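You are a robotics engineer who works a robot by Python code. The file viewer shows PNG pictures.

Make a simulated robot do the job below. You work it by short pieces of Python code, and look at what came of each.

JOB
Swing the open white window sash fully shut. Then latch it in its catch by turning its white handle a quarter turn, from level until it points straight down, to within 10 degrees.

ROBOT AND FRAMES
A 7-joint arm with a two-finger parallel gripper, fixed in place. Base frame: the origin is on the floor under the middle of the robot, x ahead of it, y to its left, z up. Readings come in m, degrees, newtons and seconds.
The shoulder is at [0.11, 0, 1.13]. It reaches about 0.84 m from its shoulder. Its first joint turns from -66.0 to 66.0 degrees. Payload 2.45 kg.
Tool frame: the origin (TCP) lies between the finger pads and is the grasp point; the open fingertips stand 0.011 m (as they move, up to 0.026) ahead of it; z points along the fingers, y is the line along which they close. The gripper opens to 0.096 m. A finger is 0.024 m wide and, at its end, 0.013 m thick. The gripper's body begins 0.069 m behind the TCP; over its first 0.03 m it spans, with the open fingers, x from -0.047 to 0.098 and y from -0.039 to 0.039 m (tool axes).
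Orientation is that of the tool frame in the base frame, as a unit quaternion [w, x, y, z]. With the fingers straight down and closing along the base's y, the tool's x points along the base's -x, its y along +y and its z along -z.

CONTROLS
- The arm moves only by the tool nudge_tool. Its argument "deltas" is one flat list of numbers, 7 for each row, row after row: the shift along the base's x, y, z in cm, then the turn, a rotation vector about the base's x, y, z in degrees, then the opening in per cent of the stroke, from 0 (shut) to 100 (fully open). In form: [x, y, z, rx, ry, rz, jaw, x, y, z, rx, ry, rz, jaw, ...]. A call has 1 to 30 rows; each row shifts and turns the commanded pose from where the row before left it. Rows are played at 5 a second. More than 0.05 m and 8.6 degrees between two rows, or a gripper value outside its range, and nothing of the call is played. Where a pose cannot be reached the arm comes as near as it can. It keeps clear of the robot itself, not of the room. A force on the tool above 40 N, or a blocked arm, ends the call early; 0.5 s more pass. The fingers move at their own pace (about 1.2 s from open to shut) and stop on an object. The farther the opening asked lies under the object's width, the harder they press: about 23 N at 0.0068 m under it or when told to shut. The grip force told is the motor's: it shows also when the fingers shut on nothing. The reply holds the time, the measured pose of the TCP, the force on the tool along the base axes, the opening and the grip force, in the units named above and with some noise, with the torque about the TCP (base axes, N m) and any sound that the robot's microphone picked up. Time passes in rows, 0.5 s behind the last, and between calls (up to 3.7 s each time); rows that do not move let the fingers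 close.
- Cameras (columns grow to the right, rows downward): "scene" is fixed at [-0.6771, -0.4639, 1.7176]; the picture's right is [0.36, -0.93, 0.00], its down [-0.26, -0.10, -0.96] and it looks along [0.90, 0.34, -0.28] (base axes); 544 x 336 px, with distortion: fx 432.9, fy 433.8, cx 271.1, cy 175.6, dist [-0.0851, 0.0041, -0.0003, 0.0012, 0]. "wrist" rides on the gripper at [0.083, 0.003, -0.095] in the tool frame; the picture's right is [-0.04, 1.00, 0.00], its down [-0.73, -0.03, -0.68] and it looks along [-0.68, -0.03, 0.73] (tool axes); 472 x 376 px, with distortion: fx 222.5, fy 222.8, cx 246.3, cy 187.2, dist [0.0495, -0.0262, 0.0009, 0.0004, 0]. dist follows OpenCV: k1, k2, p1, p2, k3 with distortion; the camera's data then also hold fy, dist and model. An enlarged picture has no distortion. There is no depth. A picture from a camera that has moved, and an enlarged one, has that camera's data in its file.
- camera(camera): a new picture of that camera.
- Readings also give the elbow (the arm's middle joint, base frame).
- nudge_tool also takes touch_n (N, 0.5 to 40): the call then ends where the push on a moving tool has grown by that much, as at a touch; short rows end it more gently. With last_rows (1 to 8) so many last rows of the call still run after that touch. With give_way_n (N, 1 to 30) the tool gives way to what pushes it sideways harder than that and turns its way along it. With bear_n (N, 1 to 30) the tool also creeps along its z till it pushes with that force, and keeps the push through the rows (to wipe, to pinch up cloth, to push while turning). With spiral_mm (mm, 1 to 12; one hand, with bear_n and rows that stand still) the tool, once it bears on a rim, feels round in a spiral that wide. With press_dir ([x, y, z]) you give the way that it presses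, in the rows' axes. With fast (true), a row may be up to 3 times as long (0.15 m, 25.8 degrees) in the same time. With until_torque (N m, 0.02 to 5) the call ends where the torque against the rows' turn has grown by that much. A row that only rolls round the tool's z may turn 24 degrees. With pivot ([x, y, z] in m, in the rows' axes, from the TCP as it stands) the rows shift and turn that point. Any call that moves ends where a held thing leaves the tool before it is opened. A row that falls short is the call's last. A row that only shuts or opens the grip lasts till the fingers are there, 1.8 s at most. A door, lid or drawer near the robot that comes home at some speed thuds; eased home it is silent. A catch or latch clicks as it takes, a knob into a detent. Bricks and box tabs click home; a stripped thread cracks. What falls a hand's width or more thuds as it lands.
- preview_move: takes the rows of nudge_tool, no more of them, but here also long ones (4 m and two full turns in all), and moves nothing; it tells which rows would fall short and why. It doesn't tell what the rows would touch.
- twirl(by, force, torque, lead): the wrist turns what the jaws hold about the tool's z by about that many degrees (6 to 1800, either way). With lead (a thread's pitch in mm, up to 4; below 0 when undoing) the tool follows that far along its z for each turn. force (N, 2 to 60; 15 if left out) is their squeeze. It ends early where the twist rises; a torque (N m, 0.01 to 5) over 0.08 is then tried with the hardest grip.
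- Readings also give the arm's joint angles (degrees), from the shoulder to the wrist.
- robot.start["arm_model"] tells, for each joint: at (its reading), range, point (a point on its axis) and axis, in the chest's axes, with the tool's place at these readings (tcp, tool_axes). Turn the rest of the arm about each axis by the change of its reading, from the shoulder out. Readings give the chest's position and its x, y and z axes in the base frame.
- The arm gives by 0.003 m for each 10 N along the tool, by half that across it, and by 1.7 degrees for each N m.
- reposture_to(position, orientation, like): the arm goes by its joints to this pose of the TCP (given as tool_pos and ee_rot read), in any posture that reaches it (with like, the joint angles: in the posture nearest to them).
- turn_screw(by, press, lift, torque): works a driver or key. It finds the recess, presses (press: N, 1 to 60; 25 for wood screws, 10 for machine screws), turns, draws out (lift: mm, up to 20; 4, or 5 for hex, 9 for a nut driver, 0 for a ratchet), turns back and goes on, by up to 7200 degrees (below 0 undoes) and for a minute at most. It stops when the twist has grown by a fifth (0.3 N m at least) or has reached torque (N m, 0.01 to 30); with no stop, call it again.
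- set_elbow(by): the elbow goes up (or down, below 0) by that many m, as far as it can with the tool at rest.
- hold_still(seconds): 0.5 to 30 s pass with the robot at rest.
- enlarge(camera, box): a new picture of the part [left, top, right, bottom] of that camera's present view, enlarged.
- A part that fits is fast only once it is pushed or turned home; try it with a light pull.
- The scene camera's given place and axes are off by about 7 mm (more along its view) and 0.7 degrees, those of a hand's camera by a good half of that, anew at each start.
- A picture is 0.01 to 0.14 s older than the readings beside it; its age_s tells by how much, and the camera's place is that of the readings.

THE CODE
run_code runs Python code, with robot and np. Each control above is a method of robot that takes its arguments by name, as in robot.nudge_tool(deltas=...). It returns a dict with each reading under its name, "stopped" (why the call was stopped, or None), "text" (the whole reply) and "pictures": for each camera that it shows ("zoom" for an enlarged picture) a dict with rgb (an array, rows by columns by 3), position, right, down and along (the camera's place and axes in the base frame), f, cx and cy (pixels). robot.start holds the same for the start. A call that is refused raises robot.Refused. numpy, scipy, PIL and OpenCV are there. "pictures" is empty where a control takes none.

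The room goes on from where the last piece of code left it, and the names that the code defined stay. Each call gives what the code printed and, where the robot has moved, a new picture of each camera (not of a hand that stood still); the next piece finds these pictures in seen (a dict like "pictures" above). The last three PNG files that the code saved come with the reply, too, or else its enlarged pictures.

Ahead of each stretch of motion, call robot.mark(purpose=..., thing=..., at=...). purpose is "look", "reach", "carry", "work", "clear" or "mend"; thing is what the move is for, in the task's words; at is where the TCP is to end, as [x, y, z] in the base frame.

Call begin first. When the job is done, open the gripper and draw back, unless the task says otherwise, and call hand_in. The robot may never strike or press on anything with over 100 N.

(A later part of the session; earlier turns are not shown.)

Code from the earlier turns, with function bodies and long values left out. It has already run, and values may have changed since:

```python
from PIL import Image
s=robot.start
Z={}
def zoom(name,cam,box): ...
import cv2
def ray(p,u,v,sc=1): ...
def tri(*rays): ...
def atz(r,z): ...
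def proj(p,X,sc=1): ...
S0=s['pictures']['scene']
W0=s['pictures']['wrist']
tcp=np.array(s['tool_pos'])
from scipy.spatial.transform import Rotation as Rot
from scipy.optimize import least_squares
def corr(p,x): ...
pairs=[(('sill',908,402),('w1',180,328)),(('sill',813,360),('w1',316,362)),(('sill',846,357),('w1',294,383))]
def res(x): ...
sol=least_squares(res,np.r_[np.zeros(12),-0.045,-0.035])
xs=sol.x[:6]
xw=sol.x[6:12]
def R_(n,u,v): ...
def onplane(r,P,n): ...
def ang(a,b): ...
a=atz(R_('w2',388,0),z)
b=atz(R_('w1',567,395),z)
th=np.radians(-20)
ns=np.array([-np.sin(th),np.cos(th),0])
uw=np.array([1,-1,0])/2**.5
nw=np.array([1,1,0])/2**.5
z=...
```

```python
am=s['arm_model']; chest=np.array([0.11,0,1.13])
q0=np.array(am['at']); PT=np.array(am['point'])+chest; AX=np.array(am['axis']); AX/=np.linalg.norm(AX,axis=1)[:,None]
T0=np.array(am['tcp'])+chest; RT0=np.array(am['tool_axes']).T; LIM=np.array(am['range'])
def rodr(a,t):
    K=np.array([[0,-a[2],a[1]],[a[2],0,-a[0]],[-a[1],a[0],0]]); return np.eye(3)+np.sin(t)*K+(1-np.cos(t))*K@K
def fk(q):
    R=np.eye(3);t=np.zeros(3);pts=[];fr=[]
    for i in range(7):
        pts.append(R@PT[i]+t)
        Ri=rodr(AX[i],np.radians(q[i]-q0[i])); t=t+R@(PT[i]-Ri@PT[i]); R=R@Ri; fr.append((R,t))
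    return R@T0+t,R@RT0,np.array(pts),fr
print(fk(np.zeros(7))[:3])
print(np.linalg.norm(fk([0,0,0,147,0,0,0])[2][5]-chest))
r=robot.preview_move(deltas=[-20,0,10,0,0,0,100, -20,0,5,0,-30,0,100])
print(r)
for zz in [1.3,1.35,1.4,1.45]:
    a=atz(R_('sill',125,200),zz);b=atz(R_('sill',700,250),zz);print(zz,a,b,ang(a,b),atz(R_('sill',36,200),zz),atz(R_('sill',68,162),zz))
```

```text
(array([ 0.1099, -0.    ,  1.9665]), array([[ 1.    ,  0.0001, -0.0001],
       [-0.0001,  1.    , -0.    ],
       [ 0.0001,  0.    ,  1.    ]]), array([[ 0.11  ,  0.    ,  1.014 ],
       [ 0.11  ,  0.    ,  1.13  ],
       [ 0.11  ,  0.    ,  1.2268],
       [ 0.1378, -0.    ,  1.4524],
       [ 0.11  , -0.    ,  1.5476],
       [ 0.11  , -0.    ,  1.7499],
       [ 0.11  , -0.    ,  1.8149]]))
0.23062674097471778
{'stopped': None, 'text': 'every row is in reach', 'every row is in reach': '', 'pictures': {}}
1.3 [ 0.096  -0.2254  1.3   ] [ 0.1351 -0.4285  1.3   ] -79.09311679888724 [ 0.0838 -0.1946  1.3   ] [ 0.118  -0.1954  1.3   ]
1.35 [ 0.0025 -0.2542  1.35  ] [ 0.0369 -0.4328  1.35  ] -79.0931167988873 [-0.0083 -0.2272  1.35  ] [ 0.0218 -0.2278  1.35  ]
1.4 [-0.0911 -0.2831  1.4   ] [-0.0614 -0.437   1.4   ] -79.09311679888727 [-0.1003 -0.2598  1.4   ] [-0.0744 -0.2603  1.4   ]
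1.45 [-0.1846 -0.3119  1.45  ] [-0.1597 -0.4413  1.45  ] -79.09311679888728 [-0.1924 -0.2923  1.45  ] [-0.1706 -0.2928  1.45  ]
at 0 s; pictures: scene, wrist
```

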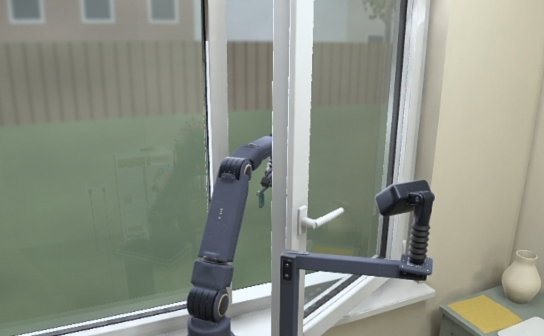

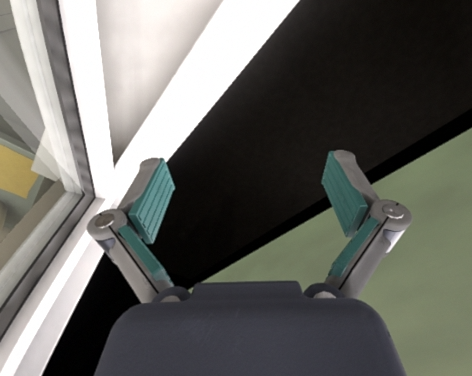

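```python
def Rq(q): return Rot.from_quat([q[1],q[2],q[3],q[0]]).as_matrix()
def qR(R):
    q=Rot.from_matrix(R).as_quat(); return [float(q[3]),float(q[0]),float(q[1]),float(q[2])]
def rows_of(p0,R0,poses):
    out=[]
    for p,R,j in poses:
        out+=list((np.array(p)-p0)*100)+list(np.degrees(Rot.from_matrix(R@R0.T).as_rotvec()))+[j]; p0=np.array(p);R0=R
    return [float(x) for x in out]
P0=np.array(s['tool_pos']);R0=Rq(s['ee_rot'])
for zz in [1.28,1.31,1.34,1.37,1.40,1.43,1.46]:
    b=atz(R_('sill',800,250),zz)
    poses=[([0.35,-0.3,1.45],R0,100),([0.3,b[1],zz+0.04],R0,100)]+[([x,b[1],zz+0.04],R0,100) for x in np.arange(0.26,-0.24,-0.02)]
    r=robot.preview_move(deltas=rows_of(P0,R0,poses)); print(zz,b,r['text'][:900],'\n')
```

```text
1.28 [ 0.1883 -0.4617  1.28  ] would fall short: row 1, 2, 3, 4, 5, 6, 7, 8, 9, 10, 11, 12, 13, 14, 15, 16, 17, 18, 19, 20, 21, 22, 23, 24, 25, 26, 27 (row 1: joint 6 at its end (1 is at the shoulder); short by 0.147 m and 0.0 degrees; no clear posture reaches the last pose from here) 

1.31 [ 0.1284 -0.4619  1.31  ] would fall short: row 1, 2, 3, 4, 5, 6, 7, 8, 9, 10, 11, 12, 13, 14, 15, 16, 17, 18, 19, 20, 21, 22, 23, 24, 25, 26, 27 (row 1: joint 6 at its end (1 is at the shoulder); short by 0.147 m and 0.0 degrees; no clear posture reaches the last pose from here) 

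1.34 [ 0.0685 -0.462   1.34  ] would fall short: row 1, 2, 3, 4, 5, 6, 7, 8, 9, 10, 11, 12, 13, 14, 15, 16, 17, 18, 19, 20, 21, 22, 23, 24, 25, 26, 27 (row 1: joint 6 at its end (1 is at the shoulder); short by 0.147 m and 0.0 degrees; no clear posture reaches the last pose from here) 

1.37 [ 0.0086 -0.4622  1.37  ] would fall short: row 1, 2, 3, 4, 5, 6, 7, 8, 9, 10, 11, 12, 13, 14, 15, 16, 17, 18, 19, 20, 21, 22, 23, 24, 25, 26, 27 (row 1: joint 6 at its end (1 is at the shoulder); short by 0.147 m and 0.0 degrees; no clear posture reaches the last pose from here) 

1.4 [-0.0514 -0.4623  1.4   ] would fall short: row 1, 2, 3, 4, 5, 6, 7, 8, 9, 10, 11, 12, 13, 14, 15, 16, 17, 18, 19, 20, 21, 22, 23, 24, 25, 26, 27 (row 1: joint 6 at its end (1 is at the shoulder); short by 0.147 m and 0.0 degrees; no clear posture reaches the last pose from here) 

1.43 [-0.1113 -0.4625  1.43  ] would fall short: row 1, 2, 3, 4, 5, 6, 7, 8, 9, 10, 11, 12, 13, 14, 15, 16, 17, 18, 19, 20, 21, 22, 23, 24, 25, 26, 27 (row 1: joint 6 at its end (1 is at the shoulder); short by 0.147 m and 0.0 degrees; no clear posture reaches the last pose from here) 

1.46 [-0.1712 -0.4626  1.46  ] would fall short: row 1, 2, 3, 4, 5, 6, 7, 8, 9, 10, 11, 12, 13, 14, 15, 16, 17, 18, 19, 20, 21, 22, 23, 24, 25, 26, 27 (row 1: joint 6 at its end (1 is at the shoulder); short by 0.147 m and 0.0 degrees; no clear posture reaches the last pose from here)
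at 0 s; pictures: scene, wrist
```

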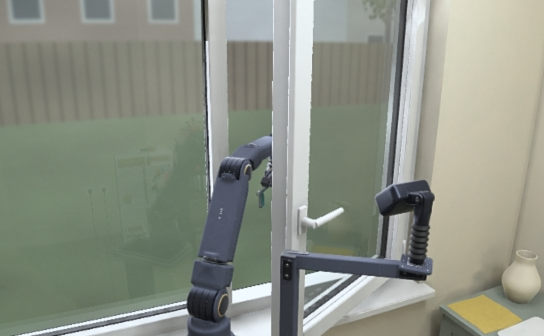

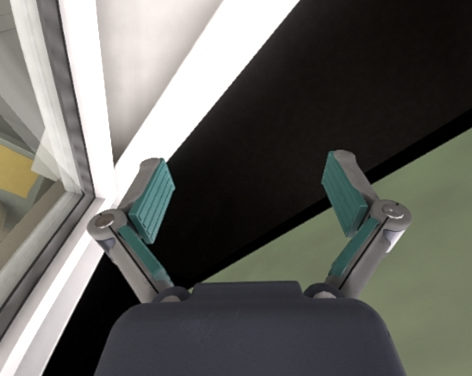

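```python
def Rzx(z,x):
    z=np.array(z,float);z/=np.linalg.norm(z);x=np.array(x,float);x-=z*(x@z);x/=np.linalg.norm(x);return np.array([x,np.cross(z,x),z]).T
Rf=Rzx([1,0,0],[0,0,-1]); Rr=Rzx([0,-1,0],[0,0,-1])
for zz in [1.25,1.32,1.38,1.44,1.5,1.56,1.62,1.68]:
    poses=[([0.7,0,zz],Rf,0),([0.6,-0.35,zz],Rzx([1,-1,0],[0,0,-1]),0),([0.36,-0.52,zz],Rr,0)]+[([x,-0.52,zz],Rr,0) for x in np.arange(0.26,-0.24,-0.02)]
    r=robot.preview_move(deltas=rows_of(P0,R0,poses)); print(zz,r['text'][:900],'\n')
```

```text
1.25 would fall short: row 11, 12, 13, 14, 15, 16, 17, 18, 19, 20, 21, 22, 23, 24, 25, 26, 27, 28 (row 11: the arm would meet the robot's body; short by 0.016 m and 0.0 degrees; another posture of the arm reaches the last pose) 

1.32 would fall short: row 7, 8, 9, 10, 11, 12, 13, 14, 15, 16, 17, 18, 19, 20, 21, 22, 23, 24, 25, 26, 27, 28 (row 7: the arm would meet the robot's body; short by 0.014 m and 0.0 degrees; another posture of the arm reaches the last pose) 

1.38 would fall short: row 6, 7, 8, 9, 10, 11, 12, 13, 14, 15, 16, 17, 18, 19, 20, 21, 22, 23, 24, 25, 26, 27, 28 (row 6: the arm would meet the robot's body; short by 0.006 m and 0.0 degrees; another posture of the arm reaches the last pose) 

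1.44 would fall short: row 6, 7, 8, 9, 10, 11, 12, 13, 14, 15, 16, 17, 18, 19, 20, 21, 22, 23, 24, 25, 26, 27, 28 (row 6: the arm would meet the robot's body; short by 0.021 m and 0.0 degrees; another posture of the arm reaches the last pose) 

1.5 would fall short: row 7, 8, 9, 10, 11, 12, 13, 14, 15, 16, 17, 18, 19, 20, 21, 22, 23, 24, 25, 26, 27, 28 (row 7: the arm would meet the robot's body; short by 0.006 m and 0.0 degrees; another posture of the arm reaches the last pose) 

1.56 would fall short: row 9, 10, 11, 12, 13, 14, 15, 16, 17, 18, 19, 20, 21, 22, 23, 24, 25, 26, 27, 28 (row 9: the arm would meet the robot's body; short by 0.021 m and 0.0 degrees; another posture of the arm reaches the last pose) 

1.62 would fall short: row 2, 3, 18, 19, 20, 21, 22, 23, 24, 25, 26, 27, 28 (row 2: the arm is stretched; short by 0.011 m and 1.0 degrees; no clear posture reaches the last pose from here) 

1.68 would fall short: row 1, 2, 3, 4, 5, 6, 7, 8, 9, 10, 11, 12, 13, 14, 15, 16, 17, 18, 19, 20, 21, 22, 23, 24, 25, 26, 27, 28 (row 1: the arm is stretched; short by 0.136 m and 25.0 degrees; no clear posture reaches the last pose from here)
at 0 s; pictures: scene, wrist
```

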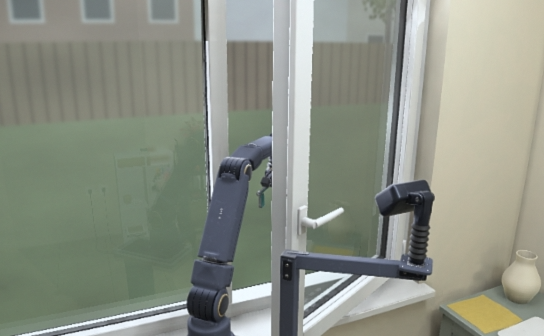

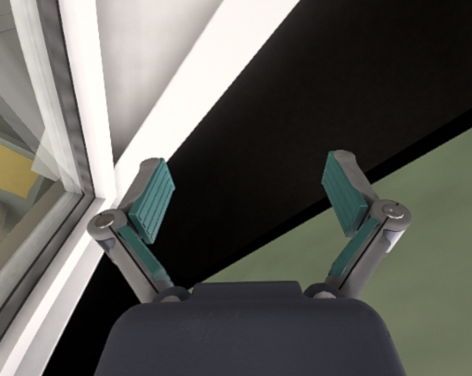

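```python
import re,time
def first_short(txt):
    m=re.search(r'\(row (\d+): (.*?); short by ([\d.]+) m and ([\d.]+)',txt)
    return None if m is None else (int(m.group(1)),m.group(2),float(m.group(3)),float(m.group(4)))
Rd=Rzx([0,-0.55,-0.83],[0,1,0])
t=time.time()
for x in [0.16,0.14,0.12,0.10,0.08,0.06,0.04,0.02,0.0,-0.02]:
    poses=[([0.55,-0.15,1.40],Rzx([1,-0.3,-1],[-1,0,0]),0),([0.35,-0.3,1.45],Rzx([0.5,-0.55,-0.6],[-1,1,0]),0),([x,-0.33,1.47],Rzx([0,-0.7,-0.7],[0,1,0]),0)]+[([x,-0.33,zz],Rd,0) for zz in np.arange(1.44,1.2,-0.01)]
    r=robot.preview_move(deltas=rows_of(P0,R0,poses)); f=first_short(r['text']); print(x,f,poses[f[0]-1][0] if f else None,r['text'][:60])
print(time.time()-t)
```

```text
0.16 (15, "the arm would meet the robot's body", 0.009, 0.0) [0.16, -0.33, np.float64(1.3299999999999998)] would fall short: row 15, 16, 17, 18, 19, 20, 21, 22, 23, 24
0.14 (15, "the arm would meet the robot's body", 0.013, 0.0) [0.14, -0.33, np.float64(1.3299999999999998)] would fall short: row 15, 16, 17, 18, 19, 20, 21, 22, 23, 24
0.12 (14, "the arm would meet the robot's body", 0.005, 0.0) [0.12, -0.33, np.float64(1.3399999999999999)] would fall short: row 14, 15, 16, 17, 18, 19, 20, 21, 22, 23
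0.1 (19, "the arm would meet the robot's body", 0.004, 0.0) [0.1, -0.33, np.float64(1.2899999999999998)] would fall short: row 19, 20, 21, 22, 23, 24, 25, 26, 27 (ro
0.08 (19, "the arm would meet the robot's body", 0.012, 0.0) [0.08, -0.33, np.float64(1.2899999999999998)] would fall short: row 19, 20, 21, 22, 23, 24, 25, 26, 27 (ro
0.06 (19, "the arm would meet the robot's body", 0.012, 0.0) [0.06, -0.33, np.float64(1.2899999999999998)] would fall short: row 19, 20, 21, 22, 23, 24, 25, 26, 27 (ro
0.04 (15, "the arm would meet the robot's body", 0.011, 0.0) [0.04, -0.33, np.float64(1.3299999999999998)] would fall short: row 15, 16, 17, 18, 19, 20, 21, 22, 23, 24
0.02 (14, "the arm would meet the robot's body", 0.005, 0.0) [0.02, -0.33, np.float64(1.3399999999999999)] would fall short: row 14, 15, 16, 17, 18, 19, 20, 21, 22, 23
0.0 (18, "the arm would meet the robot's body", 0.01, 0.0) [0.0, -0.33, np.float64(1.2999999999999998)] would fall short: row 18, 19, 20, 21, 22, 23, 24, 25, 26, 27
-0.02 None None every row is in reach
11.177909851074219
at 0 s; pictures: scene, wrist
```

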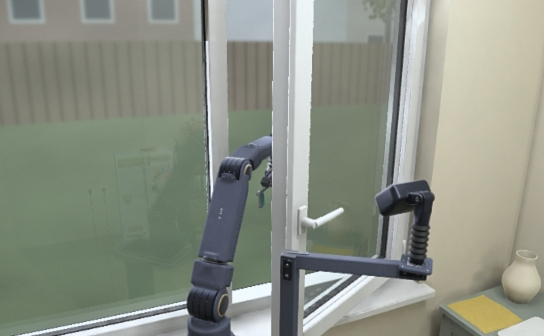

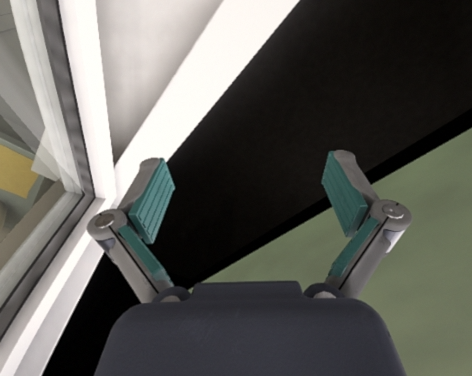

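```python
Zup=np.array([0,0,1.])
H=np.array([0.835,-0.407,0.])
def sashf(a):  # a = degrees open
    t=np.radians(-45+a); return np.array([np.cos(t),np.sin(t),0]),np.array([-np.sin(t),np.cos(t),0])
u25,n25=sashf(25)
hel=np.array([0.233,-0.226,1.316]); HU=(hel-H)@u25; HN=(hel-H)@n25; HZ=1.316
print(HU,HN,(np.array([0.215,-0.173,0])-H)@u25,(onplane(R_('h',184,300),ns*0.006,ns)-H)@u25,H@n25)
def box(c,R,h): return (np.array(c,float),np.array(R,float),np.array(h,float))
def Rz(d): return Rot.from_euler('z',d,degrees=True).as_matrix()
def sash_boxes(a,turn=0,lever=True):
    u,n=sashf(a);R=np.array([u,n,Zup]).T
    B={'sash':box(H-u*0.333+n*0.056+Zup*1.55,R,[0.333,0.048,0.65]),
       'neck':box(H+u*HU+n*(HN+0.017)+Zup*HZ,R,[0.011,0.027,0.011]),
       'rose':box(H+u*HU+n*0.002+Zup*HZ,R,[0.016,0.006,0.036])}
    if lever:
        Rl=rodr(n,np.radians(turn))@R
        B['lever']=box(H+u*HU+n*HN+Zup*HZ+Rl[:,0]*0.062,Rl,[0.064,0.009,0.009])
    return B
Rw=np.array([uw,nw,Zup]).T
Rh=Rz(52)@Rot.from_euler('y',25,degrees=True).as_matrix()
FIX={'fixed':box(uw*(-0.275)+nw*0.373+Zup*1.5,Rw,[0.5,0.037,0.7]),
     'sill':box(uw*0.2+nw*0.3+Zup*0.8,Rw,[0.8,0.11,0.13]),
     'post':box([0.054,-0.226,1.0],np.eye(3),[0.017,0.017,0.328]),
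     'bar':box([0.086,-0.355,1.31],Rz(11),[0.016,0.13,0.016]),
     'plate':box([0.098,-0.462,1.318],np.eye(3),[0.032,0.032,0.012]),
     'hneck':box([0.098,-0.462,1.39],np.eye(3),[0.02,0.02,0.075]),
     'head':box(np.array([0.098,-0.462,1.452])+Rh[:,0]*0.048,Rh,[0.028,0.06,0.027]),
     'torso':box([0.11,0,0.9],np.eye(3),[0.06,0.06,0.19])}
# zero-config sphere model (x,y,z,r,link)
SP=[]
for z in np.arange(1.19,1.44,0.04):
    for y in (-0.014,0.014): SP.append((0.11+max(0,(z-1.3))*0.12,y,z,0.036,2))
for y in (-0.012,0.012): SP.append((0.1378,y,1.4524,0.042,3))
for z in (1.49,1.53): SP.append((0.115,0,z,0.044,3))
for z in np.arange(1.57,1.76,0.036): SP.append((0.11,0,z,0.04,4))
for z in (1.785,1.815): SP.append((0.11,0,z,0.034,5))
zt=1.9665
for x,y,z,r_ in [(0,0,-0.125,0.038),(0,0,-0.095,0.046),(-0.025,0.02,-0.085,0.024),(-0.025,-0.02,-0.085,0.024),(0.025,0.02,-0.085,0.024),(0.025,-0.02,-0.085,0.024),(0.055,0,-0.105,0.022),(0.086,0,-0.1,0.025)]: SP.append((0.11+x,y,zt+z,r_,6))
for sg in (-1,1):
    for y,z,r_ in [(0.055,0.0,0.014),(0.058,-0.018,0.014),(0.062,-0.034,0.014),(0.045,-0.055,0.015)]: SP.append((0.11,sg*y,zt+z,r_,7))
SP=np.array(SP); LK=SP[:,4].astype(int)
PZ=np.array([[0.11,0,1.014],[0.11,0,1.13],[0.11,0,1.2268],[0.1378,0,1.4524],[0.11,0,1.5476],[0.11,0,1.7499],[0.11,0,1.8149]])
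AZ=np.array([[0,0,-1],[0,1,0],[0,0,1],[0,1,0],[0,0,1],[0,1,0],[0,0,1]],float)
def FK(Q,sph=False):
    Q=np.atleast_2d(Q);N=len(Q);R=np.tile(np.eye(3),(N,1,1));t=np.zeros((N,3));C=np.zeros((N,len(SP),3));pts=[];axs=[]
    for i in range(7):
        pts.append(R@PZ[i]+t);axs.append(R@AZ[i])
        a=AZ[i];K=np.array([[0,-a[2],a[1]],[a[2],0,-a[0]],[-a[1],a[0],0]]);th=np.radians(Q[:,i])[:,None,None]
        Ri=np.eye(3)+np.sin(th)*K+(1-np.cos(th))*(K@K)
        t=t+np.einsum('nij,nj->ni',R,PZ[i]-Ri@PZ[i]);R=R@Ri
        if sph:
            m=np.minimum(LK,6)==i
            if m.any(): C[:,m]=np.einsum('nij,kj->nki',R,SP[m,:3])+t[:,None]
    return R@np.array([0.11,0,zt])+t,R,np.stack(pts,1),np.stack(axs,1),C
def sd(C,b):
    c,R,h=b; d=np.abs((C-c)@R)-h
    return np.linalg.norm(np.maximum(d,0),axis=-1)+np.minimum(d.max(-1),0)-SP[:,3]
def draw(p,B,q,name,sc=3):
    im=cv2.resize(np.ascontiguousarray(p['rgb']),None,fx=sc,fy=sc,interpolation=cv2.INTER_CUBIC)
    import itertools
    for k,(c,R,h) in B.items():
        V=list(itertools.product((-1,1),repeat=3))
        for a,b in itertools.combinations(V,2):
            if sum(x!=y for x,y in zip(a,b))==1:
                P=[c+R@(h*(np.array(a)*(1-t)+np.array(b)*t)) for t in np.linspace(0,1,25)]
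                P=[proj(p,X,sc) for X in P if (X-p['position'])@p['along']>0.6*np.linalg.norm(X-p['position'])]
                if len(P)>1: cv2.polylines(im,[np.int32(P)],False,(255,0,0),1)
    if q is not None:
        for X,r_ in zip(FK(q,True)[4][0],SP[:,3]):
            cv2.circle(im,tuple(int(v) for v in proj(p,X,sc)),int(r_*p['f']*sc/((X-p['position'])@p['along'])),(0,255,255),1)
    Image.fromarray(im).save(name)
draw(corr(S0,xs),{**FIX,**sash_boxes(25)},q0,'ov.png')
C=FK(q0,True)[4];print({k:round(sd(C,b).min(),3) for k,b in {**FIX,**sash_boxes(25)}.items()})
```

```text
-0.6276006036550629 -0.03581176191980317 -0.6626421384254697 -0.6218132999942446 -0.09686807698293132
{'fixed': np.float64(0.041), 'sill': np.float64(0.232), 'post': np.float64(0.169), 'bar': np.float64(0.196), 'plate': np.float64(0.384), 'hneck': np.float64(0.398), 'head': np.float64(0.344), 'torso': np.float64(0.058), 'sash': np.float64(0.031), 'neck': np.float64(0.133), 'rose': np.float64(0.129), 'lever': np.float64(0.168)}
at 0 s; pictures: ov.png
```

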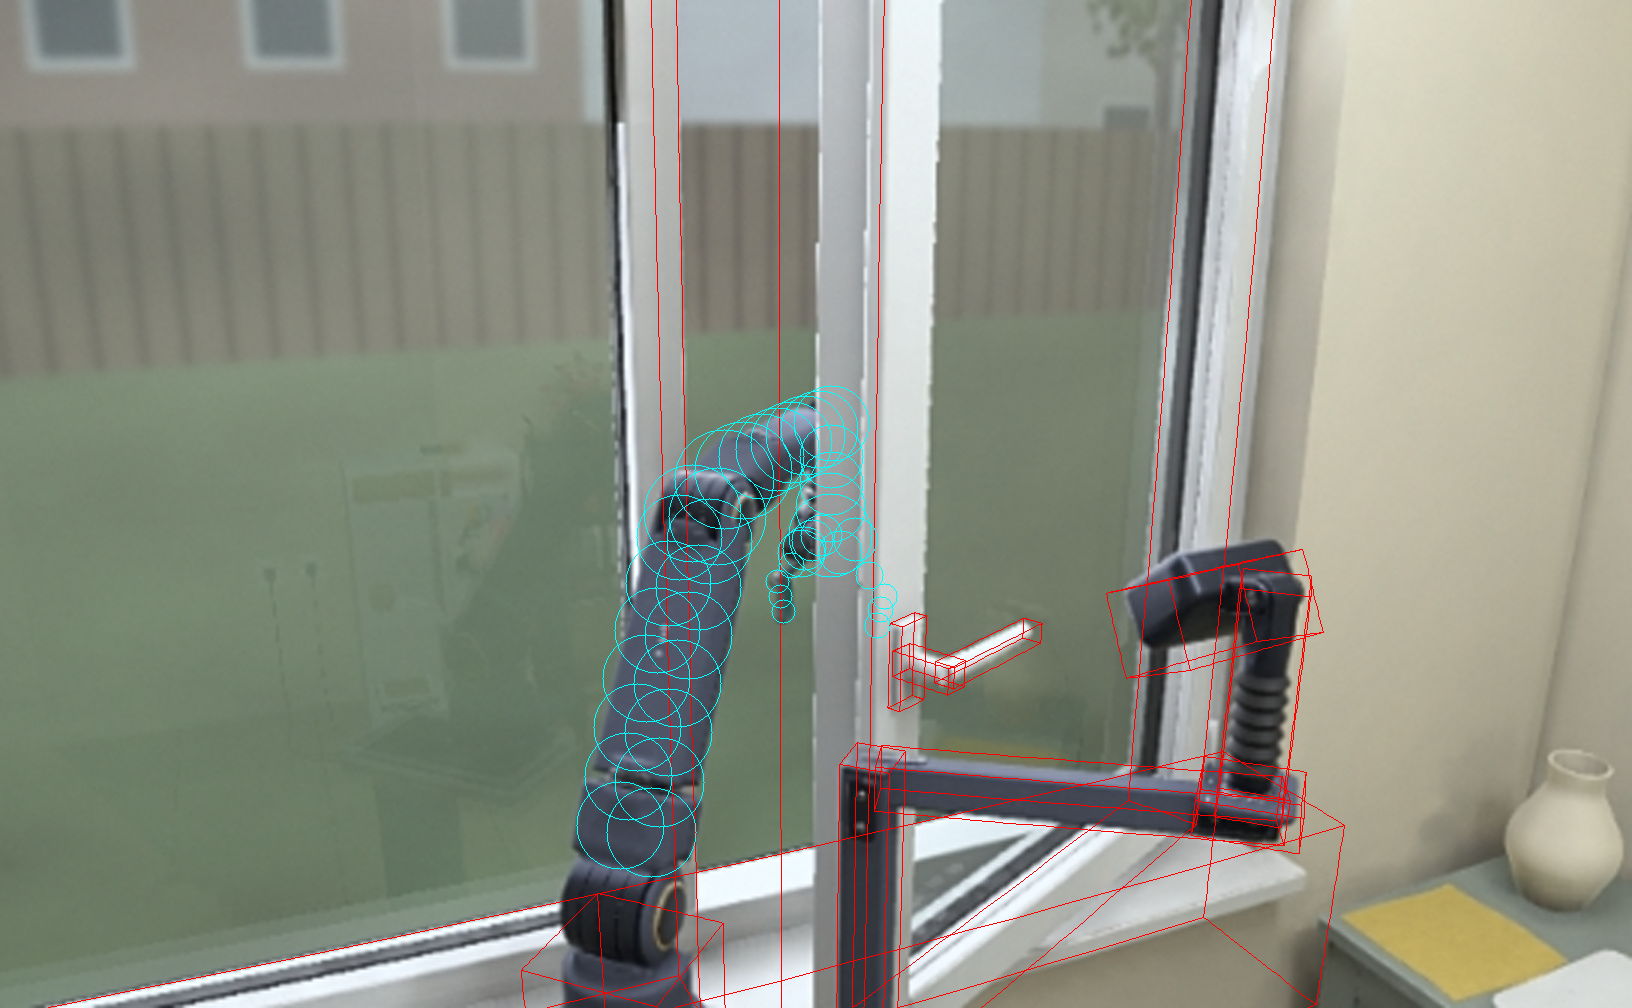

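```python
LW=zt-1.7499
ua=PZ[3]-PZ[1]; fa=PZ[5]-PZ[3]
def Ry(d): return rodr(np.array([0,1.,0]),np.radians(d))
_q4=np.linspace(12,150,600); _d=np.array([np.linalg.norm(ua+Ry(a)@fa) for a in _q4])
def zyz(R,sg):
    b=sg*np.arccos(np.clip(R[:,2,2],-1,1)); a=np.arctan2(sg*R[:,1,2],sg*R[:,0,2]); c=np.arctan2(sg*R[:,2,1],-sg*R[:,2,0]); return np.degrees(a),np.degrees(b),np.degrees(c)
def IKall(p,R,step=4):
    W=np.array(p)-LW*R[:,2]-PZ[1];d=np.linalg.norm(W)
    if d<_d[-1] or d>_d[0]: return np.zeros((0,7))
    q4=np.interp(-d,-_d,_q4); w0=(ua+Ry(q4)@fa)/d; w=W/d
    Ra=Rot.align_vectors([w],[w0])[0].as_matrix()
    Rs=Rot.from_rotvec(np.radians(np.arange(0,360,step))[:,None]*w).as_matrix()@Ra
    Rwr=np.transpose(Rs@Ry(q4),(0,2,1))@R; out=[]
    for s1 in (1,-1):
        a,b,c=zyz(Rs,s1)
        for s2 in (1,-1):
            e,f,g=zyz(Rwr,s2); out.append(np.c_[-a,b,c,np.full(len(a),q4),e,f,g])
    Q=np.vstack(out); return Q[((Q>=LIM[:,0])&(Q<=LIM[:,1])).all(1)]
def sash_boxes(a,turn=0,lever=True):
    u,n=sashf(a);R=np.array([u,n,Zup]).T
    B={'flange':box(H-u*0.333+n*0.022+Zup*1.55,R,[0.333,0.014,0.65]),
       'sash':box(H-u*0.328+n*0.056+Zup*1.55,R,[0.328,0.048,0.65]),
       'neck':box(H+u*HU+n*(HN+0.017)+Zup*HZ,R,[0.011,0.027,0.011]),
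       'rose':box(H+u*HU+n*0.002+Zup*HZ,R,[0.016,0.006,0.036])}
    if lever:
        Rl=rodr(n,np.radians(turn))@R
        B['lever']=box(H+u*HU+n*HN+Zup*HZ+Rl[:,0]*0.062,Rl,[0.064,0.009,0.009])
    return B
SELFA=LK==2; SELFB=LK>=5
def clear(Q,a,turn=0,fingers=True,detail=False):
    C=FK(Q,True)[4]; D={}
    for k,b in FIX.items():
        d=sd(C,b); D[k]=(d[:,LK>2] if k=='torso' else d).min(1)
    for k,b in sash_boxes(a,turn).items():
        d=sd(C,b); D[k]=(d if fingers else d[:,LK<7]).min(1)
    d=np.linalg.norm(C[:,SELFA,None]-C[:,None,SELFB],axis=-1)-SP[SELFA,3][:,None]-SP[SELFB,3]; D['self']=d.min((1,2))
    D['sh']=(np.linalg.norm(C[:,SELFB]-PZ[1],axis=-1)-0.06-SP[SELFB,3]).min(1)
    return D if detail else np.min(list(D.values()),0)
def grasp(a,turn,yaw,pitch,flip,l=0.06,back=0):
    u,n=sashf(a);Rl=rodr(n,np.radians(turn))@np.array([u,n,Zup]).T
    z=np.array([np.sin(np.radians(yaw)),np.cos(np.radians(yaw)),0]); y=np.array([0,0,float(flip)])
    G=rodr(np.array([1.,0,0]),-np.radians(pitch))@np.array([np.cross(y,z),y,z]).T
    R=Rl@G
    return H+u*HU+n*HN+Zup*HZ+Rl[:,0]*l-back*R[:,2],R
def lm(Q): return np.minimum(Q-LIM[:,0],LIM[:,1]-Q).min(-1)
def best(a,turn,*g):
    Q=IKall(*grasp(a,turn,*g))
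    if len(Q)==0: return -1,None
    c=np.minimum(clear(Q,a,turn,False),lm(Q)*0.005);i=c.argmax();return c[i],Q[i]
for flip in (1,-1):
  for pitch in (-30,-15,0,15,30,45,60):
    print(flip,pitch,' | '.join('%d: '%yaw+' '.join('%3d'%max(-99,best(a,t,yaw,pitch,flip)[0]*1000) for a,t in [(25,0),(12,0),(0,0),(0,45),(0,90)]) for yaw in (0,15,30,45,60)))
```

```text
1 -30 0:  10   5  14 -99 -99 | 15:  33  20 -99 -99 -99 | 30:  22 -99 -99 -99  18 | 45:   6 -99 -99 -99   7 | 60: -25 -99 -99  -8 -10
1 -15 0:   4  25  37 -99 -99 | 15:   6  28 -99 -99 -99 | 30:  -7  24 -99 -99  24 | 45: -22 -99 -99   9   8 | 60: -33 -99 -99  -7  -8
1 0 0: -16  40  40  29 -99 | 15: -10  36  26  24  21 | 30: -25  26 -99  26  26 | 45: -45  10 -99  11  10 | 60: -49 -99 -99  -7  -6
1 15 0: -15  38  38  38  31 | 15:  -7  34  34  34  34 | 30:   0  24  24  24  24 | 45: -10   8   8   9   8 | 60: -21  -8  -8  -7  -8
1 30 0:  -8  36  36  36  26 | 15: -13  33  33  33  33 | 30:  -7  22  22  21  22 | 45:   7   7   7   5   7 | 60: -10 -10 -10  -8 -10
1 45 0:   3  36  36  36   7 | 15:  13  33  33  33  21 | 30:   7  21  21  19  21 | 45:   6   6   6   3   6 | 60: -11 -11 -11  -9 -11
1 60 0:  12  36  36  31   6 | 15:  33  33  33  33   9 | 30:  21  21  21  19  19 | 45:   6   6   6   3   6 | 60: -11 -11 -11  -9 -11
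-1 -30 0:  10   5  14 -99 -99 | 15:  33  20 -99 -99 -99 | 30:  22 -99 -99 -99  18 | 45:   6 -99 -99 -99   7 | 60: -25 -99 -99  -8 -10
-1 -15 0:   4  25  37 -99 -99 | 15:   6  28 -99 -99 -99 | 30:  -7  24 -99 -99  24 | 45: -22 -99 -99   9   8 | 60: -33 -99 -99  -7  -8
-1 0 0: -16  40  40  29 -99 | 15: -10  36  26  24  21 | 30: -25  26 -99  26  26 | 45: -45  10 -99  11  10 | 60: -49 -99 -99  -7  -6
-1 15 0: -15  38  38  38  31 | 15:  -7  34  34  34  34 | 30:   0  24  24  24  24 | 45: -10   8   8   9   8 | 60: -21  -8  -8  -7  -8
-1 30 0:  -8  36  36  36  26 | 15: -13  33  33  33  33 | 30:  -7  22  22  21  22 | 45:   7   7   7   5   7 | 60: -10 -10 -10  -8 -10
-1 45 0:   2  36  36  36   7 | 15:  13  33  33  33  21 | 30:   7  21  21  19  21 | 45:   6   6   6   3   6 | 60: -11 -11 -11  -9 -11
-1 60 0:  12  36  36  31   6 | 15:  33  33  33  33   9 | 30:  21  21  21  19  19 | 45:   6   6   6   3   6 | 60: -11 -11 -11  -9 -11
at 0 s; pictures: none, as the robot has not moved
```

```python
def push(a,yaw,pitch,roll,z=1.42,gap=0.0,uu=-0.625):
    u,n=sashf(a);Rs=np.array([u,n,Zup]).T
    zz=np.array([np.sin(np.radians(yaw)),np.cos(np.radians(yaw)),0]); y=np.array([0,0,-1.])
    G=rodr(np.array([1.,0,0]),-np.radians(pitch))@np.array([np.cross(y,zz),y,zz]).T@Rz(roll)
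    R=Rs@G; tip=H+u*uu+n*(0.008-gap)+Zup*z
    return tip-0.026*R[:,2],R
def show(pose,a,turn=0,k=5,th=0.02):
    Q=IKall(*pose,step=8)
    if len(Q)==0: print('  none');return
    c=clear(Q,a,turn,False);m=(c>th)&(Q[:,5]>0)
    E=FK(Q)[2][:,3]
    for q,cc,e in zip(Q[m],c[m],E[m]): print('  ',np.round(q).astype(int),round(cc,3),np.round(e,2))
for turn in (0,45,90):
    print('grasp',turn);show(grasp(0,turn,0,20,-1),0,turn)
for a,yaw,pitch in [(25,40,40),(25,45,20),(12,20,25),(0,0,20)]:
    print('push',a,yaw,pitch);show(push(a,yaw,pitch,0),a)
```

```text
grasp 0
   [ -64   28 -133  122   82  115  156] 0.038 [0.19 0.11 1.42]
   [ -37  -40  -52  122   38   52 -169] 0.038 [-0.03 -0.13  1.39]
   [ -43  -45  -52  122   29   48 -162] 0.026 [-0.03 -0.16  1.37]
   [ 46 -16  -2 122  69  87 164] 0.038 [0.07 0.04 1.45]
   [ 22 -17 -21 122  66  80 166] 0.038 [0.04 0.02 1.45]
   [  3 -20 -34 122  62  74 170] 0.038 [ 0.02 -0.01  1.44]
grasp 45
   [ -37  -24  -70  126   57   75 -156] 0.038 [ 0.03 -0.09  1.43]
   [ -42  -30  -70  126   52   69 -151] 0.038 [ 0.01 -0.12  1.41]
   [ -47  -37  -70  126   47   63 -146] 0.027 [ 0.   -0.15  1.39]
   [  17   -6  -29  126   68   94 -166] 0.038 [ 0.1  -0.01  1.45]
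   [ -17  -11  -58  126   64   87 -163] 0.038 [ 0.07 -0.04  1.45]
   [ -30  -17  -67  126   61   81 -160] 0.038 [ 0.05 -0.06  1.44]
grasp 90
   [ -46    8  -98  137   74  114 -142] 0.038 [0.16 0.01 1.45]
   [ -44  -20  -82  137   67   85 -131] 0.038 [ 0.05 -0.1   1.43]
   [ -47  -27  -81  137   64   78 -128] 0.038 [ 0.03 -0.12  1.42]
   [ -34   -6  -80  137   71  100 -137] 0.038 [ 0.1  -0.04  1.45]
   [ -41  -13  -83  137   69   93 -134] 0.038 [ 0.08 -0.07  1.44]
push 25 40 40
   [ -20  -50  -46   86    9   88 -165] 0.034 [-0.11 -0.1   1.35]
   [ -25  -54  -43   86    3   88 -160] 0.034 [-0.11 -0.12  1.34]
   [ -30  -58  -39   86   -3   88 -154] 0.034 [-0.11 -0.14  1.32]
   [ -34  -61  -36   86   -9   88 -148] 0.034 [-0.1  -0.17  1.31]
   [ -39  -64  -32   86  -15   90 -143] 0.034 [-0.1  -0.19  1.29]
   [ -44  -66  -28   86  -20   91 -137] 0.034 [-0.08 -0.21  1.28]
   [ -49  -69  -24   86  -26   94 -132] 0.029 [-0.07 -0.23  1.27]
   [ 28 -17 -54  86  49 111 156] 0.034 [0.03 0.02 1.44]
   [ 19 -21 -57  86  45 107 160] 0.034 [0.01 0.01 1.44]
   [ 11 -25 -57  86  41 103 164] 0.034 [-0.02  0.    1.43]
   [  5 -30 -57  86  36  99 169] 0.034 [-0.04 -0.01  1.42]
   [ -15  -47  -49   86   14   90 -171] 0.034 [-0.1  -0.08  1.36]
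push 25 45 20
   [ -15  -56  -50   97   20   77 -161] 0.046 [-0.13 -0.09  1.32]
   [ -19  -61  -47   97   14   76 -155] 0.046 [-0.14 -0.11  1.3 ]
   [ -24  -65  -43   97    7   74 -149] 0.046 [-0.14 -0.13  1.29]
   [ -29  -69  -39   97    0   74 -142] 0.046 [-0.14 -0.16  1.27]
   [ -34  -72  -36   97   -6   74 -136] 0.046 [-0.13 -0.18  1.25]
   [ -39  -75  -31   97  -13   75 -130] 0.046 [-0.12 -0.2   1.23]
   [ -44  -78  -27   97  -20   77 -123] 0.046 [-0.11 -0.22  1.22]
   [ -49  -81  -22   97  -26   79 -118] 0.031 [-0.09 -0.24  1.21]
   [ 28 -17 -59  97  61 110 162] 0.046 [0.03 0.02 1.44]
   [ 20 -22 -62  97  57 105 166] 0.046 [-0.    0.01  1.43]
   [ 13 -27 -62  97  53 100 169] 0.046 [-0.03  0.01  1.42]
   [ -11  -52  -53   97   27   80 -167] 0.046 [-0.13 -0.07  1.34]
push 12 20 25
   [ -13  -46  -36  103   29   76 -154] 0.057 [-0.1  -0.06  1.37]
   [ -19  -49  -35  103   22   73 -148] 0.057 [-0.1  -0.09  1.36]
   [ -26  -53  -34  103   15   71 -142] 0.057 [-0.1  -0.12  1.34]
   [ -32  -56  -32  103    9   70 -135] 0.057 [-0.1  -0.15  1.33]
   [ -38  -59  -30  103    1   69 -128] 0.05 [-0.09 -0.17  1.32]
   [ -44  -62  -28  103   -6   69 -121] 0.034 [-0.08 -0.2   1.3 ]
   [  10  -35  -34  103   45   88 -170] 0.057 [-0.06  0.01  1.41]
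   [   2  -39  -35  103   40   83 -165] 0.057 [-0.07 -0.01  1.4 ]
   [  -6  -42  -36  103   34   79 -160] 0.057 [-0.09 -0.04  1.38]
push 0 0 20
   [ -13  -33  -27  107   47   66 -156] 0.028 [-0.04 -0.05  1.41]
   [ -22  -36  -30  107   40   61 -151] 0.028 [-0.04 -0.08  1.41]
   [ -31  -39  -32  107   32   58 -144] 0.028 [-0.04 -0.11  1.39]
   [ -39  -42  -33  107   24   54 -137] 0.028 [-0.04 -0.14  1.38]
   [ -47  -46  -33  107   15   52 -129] 0.028 [-0.03 -0.17  1.37]
   [  37  -26   -4  107   68   89 -171] 0.028 [0.02 0.07 1.43]
   [  23  -27  -11  107   63   82 -168] 0.028 [-0.    0.04  1.43]
   [  10  -28  -18  107   58   77 -165] 0.028 [-0.02  0.01  1.43]
   [  -2  -30  -23  107   53   71 -161] 0.028 [-0.03 -0.02  1.42]
at 0 s; pictures: none, as the robot has not moved
```

```python
def setjaw(j):
    f=j/100;i=np.where(LK==7)[0];k=0
    for sg in (-1,1):
        for (y,z),(y0,z0) in zip([(0.055,0.0),(0.058,-0.018),(0.062,-0.034),(0.045,-0.055)],[(0.004,0.013),(0.009,-0.004),(0.014,-0.02),(0.022,-0.048)]):
            SP[i[k],1]=sg*(y*f+y0*(1-f));SP[i[k],2]=zt+z*f+z0*(1-f);k+=1
def track(q,poses,k=0.0,qref=None,w=np.ones(7),sub=6):
    q=np.array(q,float);out=[];p,R=[x[0] for x in FK(q)[:2]]
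    for P1,R1 in poses:
        rv=Rot.from_matrix(R1@R.T).as_rotvec()
        for t in np.linspace(0,1,sub+1)[1:]:
            Pt=p+(P1-p)*t;Rt=Rot.from_rotvec(rv*t).as_matrix()@R
            for it in range(3):
                a,b,pts,axs,_=FK(q);e=np.r_[Pt-a[0],0.3*Rot.from_matrix(Rt@b[0].T).as_rotvec()]
                J=np.vstack([np.cross(axs[0],a[0]-pts[0]).T,0.3*axs[0].T]);Jw=J*w
                Ji=w[:,None]*(Jw.T@np.linalg.inv(Jw@Jw.T+1e-6*np.eye(6)));dq=Ji@e
                if k and it==0: dq+=(np.eye(7)-Ji@J)@np.radians(qref-q)*k
                q=np.clip(q+np.degrees(dq),LIM[:,0],LIM[:,1])
        p,R=P1,R1;out.append(q.copy())
    return np.array(out)
setjaw(0)
pre=push(25,42,28,180,z=1.41,gap=0.03)
Q=IKall(*pre,step=2);qe=Q[np.abs(Q-[-15,-52,-48,95,18,80,15]).sum(1).argmin()];print(pre[0],qe,{k:round(v[0],3) for k,v in clear(qe,25,detail=True).items()})
from scipy.special import comb
N=36;tt=np.linspace(0,1,N);deg=5;Bz=np.array([comb(deg,i)*tt**i*(1-tt)**(deg-i) for i in range(deg+1)]).T
def path(x): return Bz@np.vstack([q0,x.reshape(-1,7),qe])
def resp(x):
    Q=path(x);p,R,pts,_,_=FK(Q);D=clear(Q,25,detail=True)
    need=np.interp(tt,[0,0.08,0.9,1],[0.035,0.042,0.042,0.022])
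    return np.r_[np.radians(np.diff(Q,axis=0)).ravel(),3*np.diff(p,axis=0).ravel(),0.5*np.diff(R,axis=0).ravel(),np.concatenate([30*np.maximum(0,need-v) for v in D.values()]),0.05*np.maximum(0,12-lm(Q))]
x0=np.array([[0,-10,0,100,0,70,0],[0,-50,0,115,0,80,0],[0,-70,-10,110,0,90,0],[-10,-65,-40,100,10,90,10]],float).ravel()
t=time.time();so=least_squares(resp,x0,max_nfev=60,diff_step=None,x_scale=10);print(time.time()-t,so.cost)
QP=path(so.x);pp,RR,pts,_,_=FK(QP);cc=clear(QP,25)
for i in range(0,N,2): print(np.round(QP[i]).astype(int),np.round(pp[i],3),np.round(RR[i][:,2],2),np.round(pts[i,3],2),round(cc[i],3))
```

```text
[ 0.218  -0.224   1.4191] [-18.7839 -52.4788 -55.3368  88.4147  17.0201  86.3685  12.0004] {'fixed': np.float64(0.255), 'sill': np.float64(0.245), 'post': np.float64(0.077), 'bar': np.float64(0.081), 'plate': np.float64(0.158), 'hneck': np.float64(0.104), 'head': np.float64(0.051), 'torso': np.float64(0.257), 'flange': np.float64(0.023), 'sash': np.float64(0.023), 'neck': np.float64(0.07), 'rose': np.float64(0.051), 'lever': np.float64(0.072), 'self': np.float64(0.183), 'sh': np.float64(0.27)}
1.9611737728118896 0.1948006371796163
[ 0 25  0 66  0 89 -1] [ 0.571 -0.005  1.214] [ 0. -0. -1.] [ 0.27 -0.    1.41] 0.032
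[-3 15 -5 71 -1 91  0] [ 0.527 -0.013  1.262] [ 0.05 -0.05 -1.  ] [0.22 0.   1.43] 0.04
[-4  6 -6 75 -2 93  2] [ 0.483 -0.017  1.306] [ 0.1  -0.05 -0.99] [0.17 0.   1.45] 0.041
[-4 -2 -5 78 -2 95  3] [ 0.439 -0.015  1.342] [ 0.16 -0.04 -0.99] [ 0.12 -0.    1.45] 0.041
[ -3 -10  -3  80  -2  98   5] [ 0.397 -0.009  1.371] [ 0.22 -0.02 -0.97] [ 0.08 -0.    1.45] 0.042
[ -2 -17  -1  81  -1  99   6] [0.358 0.    1.395] [ 0.29 -0.01 -0.96] [ 0.04 -0.    1.45] 0.046
[ -2 -24   0  82   0 101   8] [0.322 0.008 1.412] [ 0.35  0.02 -0.93] [ 0.01 -0.    1.44] 0.05
[ -3 -30  -1  84   2 101   9] [0.289 0.013 1.425] [ 0.42  0.05 -0.91] [-0.03 -0.01  1.42] 0.047
[ -4 -35  -2  84   4 102  10] [0.26  0.011 1.436] [ 0.48  0.1  -0.87] [-0.05 -0.01  1.41] 0.042
[ -5 -40  -6  85   5 102  11] [0.234 0.002 1.444] [ 0.54  0.15 -0.83] [-0.07 -0.02  1.4 ] 0.043
[ -7 -44 -10  85   7 102  12] [ 0.212 -0.016  1.451] [ 0.59  0.21 -0.78] [-0.09 -0.03  1.38] 0.054
[ -8 -48 -16  86   8 102  12] [ 0.192 -0.042  1.454] [ 0.64  0.26 -0.72] [-0.11 -0.04  1.37] 0.054
[ -9 -51 -23  85   9 101  12] [ 0.175 -0.074  1.455] [ 0.7   0.31 -0.65] [-0.12 -0.05  1.35] 0.056
[ -9 -54 -30  85  10 101  12] [ 0.16  -0.109  1.451] [ 0.75  0.33 -0.58] [-0.13 -0.05  1.34] 0.051
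[-10 -56 -37  85  11 100  12] [ 0.148 -0.144  1.444] [ 0.79  0.34 -0.51] [-0.14 -0.06  1.33] 0.047
[-10 -57 -43  85  12  98  11] [ 0.144 -0.176  1.435] [ 0.83  0.34 -0.45] [-0.14 -0.07  1.32] 0.043
[-12 -57 -49  86  13  95  11] [ 0.153 -0.203  1.426] [ 0.85  0.34 -0.4 ] [-0.14 -0.07  1.32] 0.039
[-16 -54 -53  87  15  90  12] [ 0.188 -0.221  1.421] [ 0.86  0.36 -0.36] [-0.13 -0.09  1.33] 0.031
at 0 s; pictures: none, as the robot has not moved
```

```python
def ease(n,ra=0.2,rb=0.2):
    t=(np.arange(n*20)+0.5)/(n*20);v=np.minimum(1,np.minimum(t/ra if ra else 1,(1-t)/rb if rb else 1))*np.ones_like(t);v=np.sin(v*np.pi/2);c=np.cumsum(v);return (c/c[-1])[19::20]
def resample(P,R,n,ra=0.2,rb=0.2,wr=0.25):
    RS=Rot.from_matrix(R);d=np.hypot(np.linalg.norm(np.diff(P,axis=0),axis=1),wr*(RS[1:]*RS[:-1].inv()).magnitude());c=np.r_[0,np.cumsum(d+1e-9)];c/=c[-1]
    from scipy.spatial.transform import Slerp
    e=np.clip(ease(n,ra,rb),0,1);Rs=Slerp(c,RS)(e).as_matrix()
    return [(np.array([np.interp(x,c,P[:,k]) for k in range(3)]),r_) for x,r_ in zip(e,Rs)]
t2=np.linspace(0,1,200);Qf=np.array([comb(deg,i)*t2**i*(1-t2)**(deg-i) for i in range(deg+1)]).T@np.vstack([q0,so.x.reshape(-1,7),qe])
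Pf,Rf_=FK(Qf)[:2]
A=resample(Pf,Rf_,26)
def pushpose(a,gap=0.0):
    f=np.clip(a/25,0,1); return push(a,5+37*f,22+6*f,180,z=1.41,gap=gap)
Bp=[pushpose(a) for a in np.linspace(25,0,8)]
Cp=[pushpose(0,0.06),grasp(0,0,5,20,1,0.06,0.05),grasp(0,0,5,20,1)]+[grasp(0,t,5,20,1) for t in (22,45,68,90)]+[grasp(0,90,5,20,1,0.06,0.08)]
aa=[25]*len(A)+list(np.linspace(25,0,8))+[0]*len(Cp)
mid=LIM.mean(1)
for name,kw in dict(minnorm={},home=dict(k=0.03,qref=q0),home2=dict(k=0.3,qref=q0),mid=dict(k=0.03,qref=mid),mid2=dict(k=0.3,qref=mid),wt=dict(w=np.array([.5,.5,.7,.7,1,1,1]))).items():
    Q=track(q0,A+Bp+Cp,**kw);E=FK(Q)[2][:,3]
    c=np.array([clear(q,a,0,i<len(A))[0] for i,(q,a) in enumerate(zip(Q,aa))])
    print(name,'clear',np.round(c*1000).astype(int).tolist(),'lim',lm(Q).min().round())
    for i in (8,14,25,33,36,40,41): print('    ',i,np.round(Q[i]).astype(int),E[i].round(2))
rowsA=rows_of(P0,R0,[(p,R,0) for p,R in A]);M=np.array(rowsA).reshape(-1,7);print(np.linalg.norm(M[:,:3],axis=1).max(),np.linalg.norm(M[:,3:6],axis=1).max())
print(robot.preview_move(deltas=rowsA)['text'])
print(robot.preview_move(deltas=rows_of(P0,R0,[(p,R,0) for p,R in A[1::2]+Bp+Cp]))['text'])
```

```text
minnorm clear [31, 31, 33, 41, 39, 42, 41, 41, 42, 48, 50, 47, 41, 45, 56, 54, 55, 57, 49, 47, 43, 40, 33, 29, 25, 23, 43, 46, 49, 53, 57, 61, 64, 31, 86, 58, 37, 34, 34, 38, 40, 22] lim 11.0
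     8 [ -1 -14  -1  81  -1  98   5] [ 0.06 -0.    1.45]
     14 [ -3 -44 -12  85   9 102   9] [-0.09 -0.02  1.38]
     25 [-20 -54 -54  88  15  86  14] [-0.12 -0.11  1.33]
     33 [-15 -37 -24 110  39  59  31] [-0.05 -0.06  1.4 ]
     36 [-28 -38 -47 125  42  49   8] [-0.04 -0.1   1.4 ]
     40 [-40 -24 -75 136  62  80  55] [ 0.03 -0.1   1.43]
     41 [-40 -28 -87 127  51  90  59] [ 0.01 -0.12  1.41]
home clear [31, 31, 33, 41, 39, 42, 41, 41, 42, 48, 50, 47, 41, 45, 56, 54, 55, 57, 49, 47, 43, 40, 33, 29, 25, 23, 43, 46, 49, 53, 57, 61, 64, 31, 86, 87, 37, 34, 34, 38, 40, 100] lim 0.0
     8 [  0 -14   0  81  -1  98   5] [ 0.06 -0.    1.45]
     14 [ -1 -44 -12  85  11 103   7] [-0.09 -0.01  1.38]
     25 [-13 -45 -61  88  26  90   4] [-0.1  -0.07  1.37]
     33 [  6 -32 -16 110  52  69  20] [-0.04  0.01  1.42]
     36 [  1 -25 -33 125  60  66  -8] [-0.   -0.01  1.43]
     40 [ 12  -4 -35 136  70 101  46] [ 0.1  -0.02  1.45]
     41 [ 22   3 -42 127  60 115  40] [ 0.14 -0.03  1.45]
home2 clear [31, 31, 33, 41, 39, 42, 42, 41, 42, 48, 50, 47, 41, 45, 56, 54, 55, 57, 49, 47, 43, 40, 33, 29, 25, 23, 43, 46, 49, 53, 57, 61, 64, 31, 86, 87, 37, 34, 34, 38, 40, 98] lim 0.0
     8 [  1 -14   1  81  -1  98   5] [0.06 0.   1.45]
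     14 [  2 -43 -12  85  13 103   5] [-0.09  0.    1.38]
     25 [-11 -43 -63  88  29  91   1] [-0.09 -0.06  1.38]
     33 [  7 -32 -16 110  53  69  20] [-0.04  0.01  1.42]
     36 [ 13 -22 -26 125  64  70 -11] [0.01 0.01 1.44]
     40 [ 23  -4 -24 136  70 102  45] [ 0.11 -0.01  1.45]
     41 [ 32   3 -32 127  60 115  41] [ 0.14 -0.03  1.45]
mid clear [31, 31, 33, 41, 39, 42, 41, 41, 42, 48, 50, 47, 41, 45, 56, 54, 55, 57, 49, 47, 43, 40, 33, 29, 25, 23, 43, 46, 49, 53, 57, 61, 64, 31, 86, 61, 37, 34, 34, 38, 40, 37] lim 11.0
     8 [  0 -14   0  81  -1  98   5] [ 0.06 -0.    1.45]
     14 [ -3 -44 -12  85  10 102   9] [-0.09 -0.02  1.38]
     25 [-19 -53 -55  88  17  86  12] [-0.12 -0.1   1.34]
     33 [-13 -36 -24 110  40  60  30] [-0.05 -0.05  1.41]
     36 [-27 -37 -46 125  44  50   6] [-0.04 -0.1   1.4 ]
     40 [-35 -18 -74 136  65  86  52] [ 0.05 -0.08  1.44]
     41 [-40 -23 -89 127  53  94  56] [ 0.03 -0.1   1.43]
mid2 clear [31, 31, 33, 41, 39, 42, 42, 41, 42, 48, 50, 47, 41, 45, 56, 54, 55, 57, 49, 47, 43, 40, 33, 29, 25, 23, 43, 46, 49, 53, 57, 61, 64, 31, 86, 61, 37, 34, 34, 38, 40, 98] lim 0.0
     8 [  1 -14   1  81  -1  98   5] [0.06 0.   1.45]
     14 [ -3 -44 -12  85   9 102   9] [-0.09 -0.02  1.38]
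     25 [-19 -52 -55  88  17  86  12] [-0.12 -0.1   1.34]
     33 [-15 -37 -24 110  39  59  31] [-0.05 -0.06  1.4 ]
     36 [-26 -36 -46 125  45  51   6] [-0.04 -0.09  1.4 ]
     40 [ 16  -4 -31 136  70 101  45] [ 0.11 -0.01  1.45]
     41 [ 31   3 -33 127  60 115  41] [ 0.14 -0.03  1.45]
wt clear [31, 30, 33, 40, 39, 42, 41, 41, 42, 48, 50, 47, 41, 45, 56, 54, 55, 57, 49, 47, 43, 40, 33, 29, 25, 23, 43, 46, 49, 53, 57, 61, 64, 31, 86, 74, 37, 34, 34, 38, 40, 111] lim 0.0
     8 [  0 -14   0  81  -1  98   5] [ 0.06 -0.    1.45]
     14 [ -1 -44 -12  85  11 103   7] [-0.09 -0.01  1.38]
     25 [-15 -48 -58  88  22  88   7] [-0.11 -0.08  1.35]
     33 [-11 -36 -23 110  42  61  29] [-0.05 -0.04  1.41]
     36 [-18 -32 -43 125  51  55   0] [-0.03 -0.07  1.41]
     40 [-24 -10 -67 136  68  94  48] [ 0.08 -0.04  1.45]
     41 [ -9  11 -79 127  61 115  35] [ 0.18 -0.02  1.45]
3.7034851574552543 6.034915944420911
every row is in reach
every row is in reach
at 0 s; pictures: scene, wrist
```

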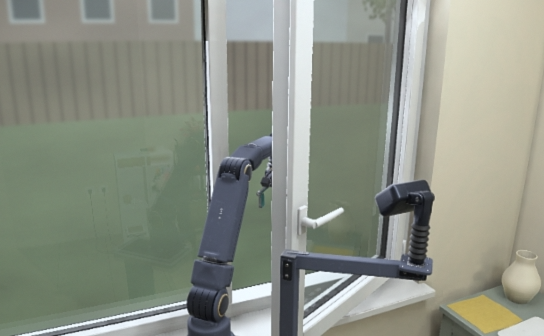

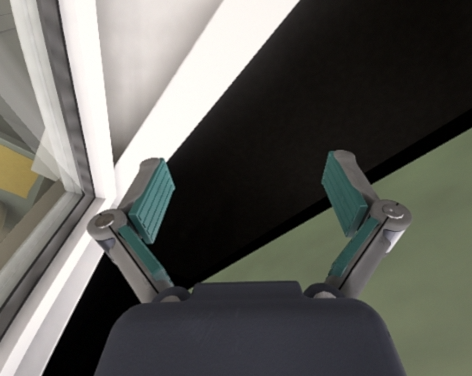

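```python
robot.mark(purpose='reach',thing='white window sash',at=[float(x) for x in A[-1][0]])
r=robot.nudge_tool(deltas=rowsA);print(r['text']);rA=r
cur=A[-1]
qn=np.array(r['joint angles'])
draw(corr(r['pictures']['scene'],xs),{**FIX,**sash_boxes(25)},None,'ov.png')
draw(corr(r['pictures']['wrist'],xw),sash_boxes(25),None,'ovw.png')
```

```text
time_s: 5.6
tool_pos: [0.2172, -0.2239, 1.4181]
ee_rot: [0.386, 0.323, 0.755, 0.42]
contact_force: [0.2, -0.3, -0.6]
torque: [0.0, 0.0, 0.03]
grip_width: 0.0
finger_force: 14.6
joint angles: [-19.5, -53.4, -54.4, 88.4, 15.7, 86.1, 13.5]
elbow: [-0.1196, -0.1042, 1.3359]
joints allow a turn about the tool's z of: [190.0, -170.0]
chest position: [0.109, 0.0009, 1.13]
chest axes: [[1.0, 0.0, 0.0], [0.0, 1.0, 0.0], [0.0, 0.0, 1.0]]
Traceback (most recent call last):
  File "code17", line 6, in <module>
    draw(corr(r['pictures']['scene'],xs),{**FIX,**sash_boxes(25)},None,'ov.png')
              ~~~~~~~~~~~~~^^^^^^^^^
KeyError: 'scene'
at 6 s; pictures: scene, wrist
```

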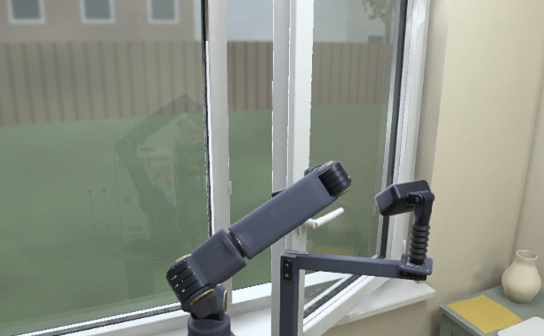

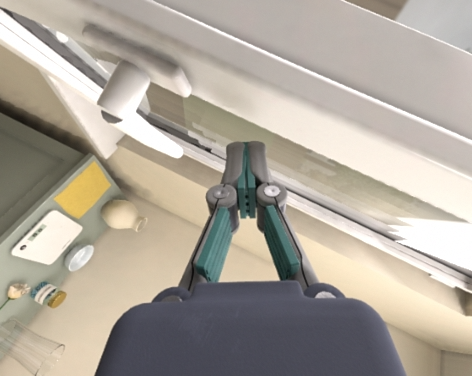

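```python
W1=seen['wrist'];S1=seen['scene']
draw(corr(W1,xw),sash_boxes(25),None,'ovw.png')
zoom('w3','wrist',[60,10,230,170])
zoom('mull','scene',[190,150,270,230])
```

```text
w3 (376, 472, 3) {'position': array([ 0.0959, -0.193 ,  1.4298]), 'right': array([0.1839, 0.4066, 0.8949]), 'down': array([-0.2207, -0.8701,  0.4407]), 'along': array([ 0.9579, -0.2786, -0.0703]), 'f': 533.0, 'cx': 474.3, 'cy': 416.8, 'age_s': 0.022}
mull (333, 544, 3) {'position': array([-0.6771, -0.4639,  1.7176]), 'right': array([ 0.3578, -0.9338,  0.    ]), 'down': array([-0.2569, -0.0984, -0.9614]), 'along': array([ 0.8978,  0.344 , -0.2751]), 'f': 1796.8, 'cx': 443.3, 'cy': 106.4, 'age_s': 0.028}
at 6 s; pictures: ovw.png, w3.png, mull.png
```

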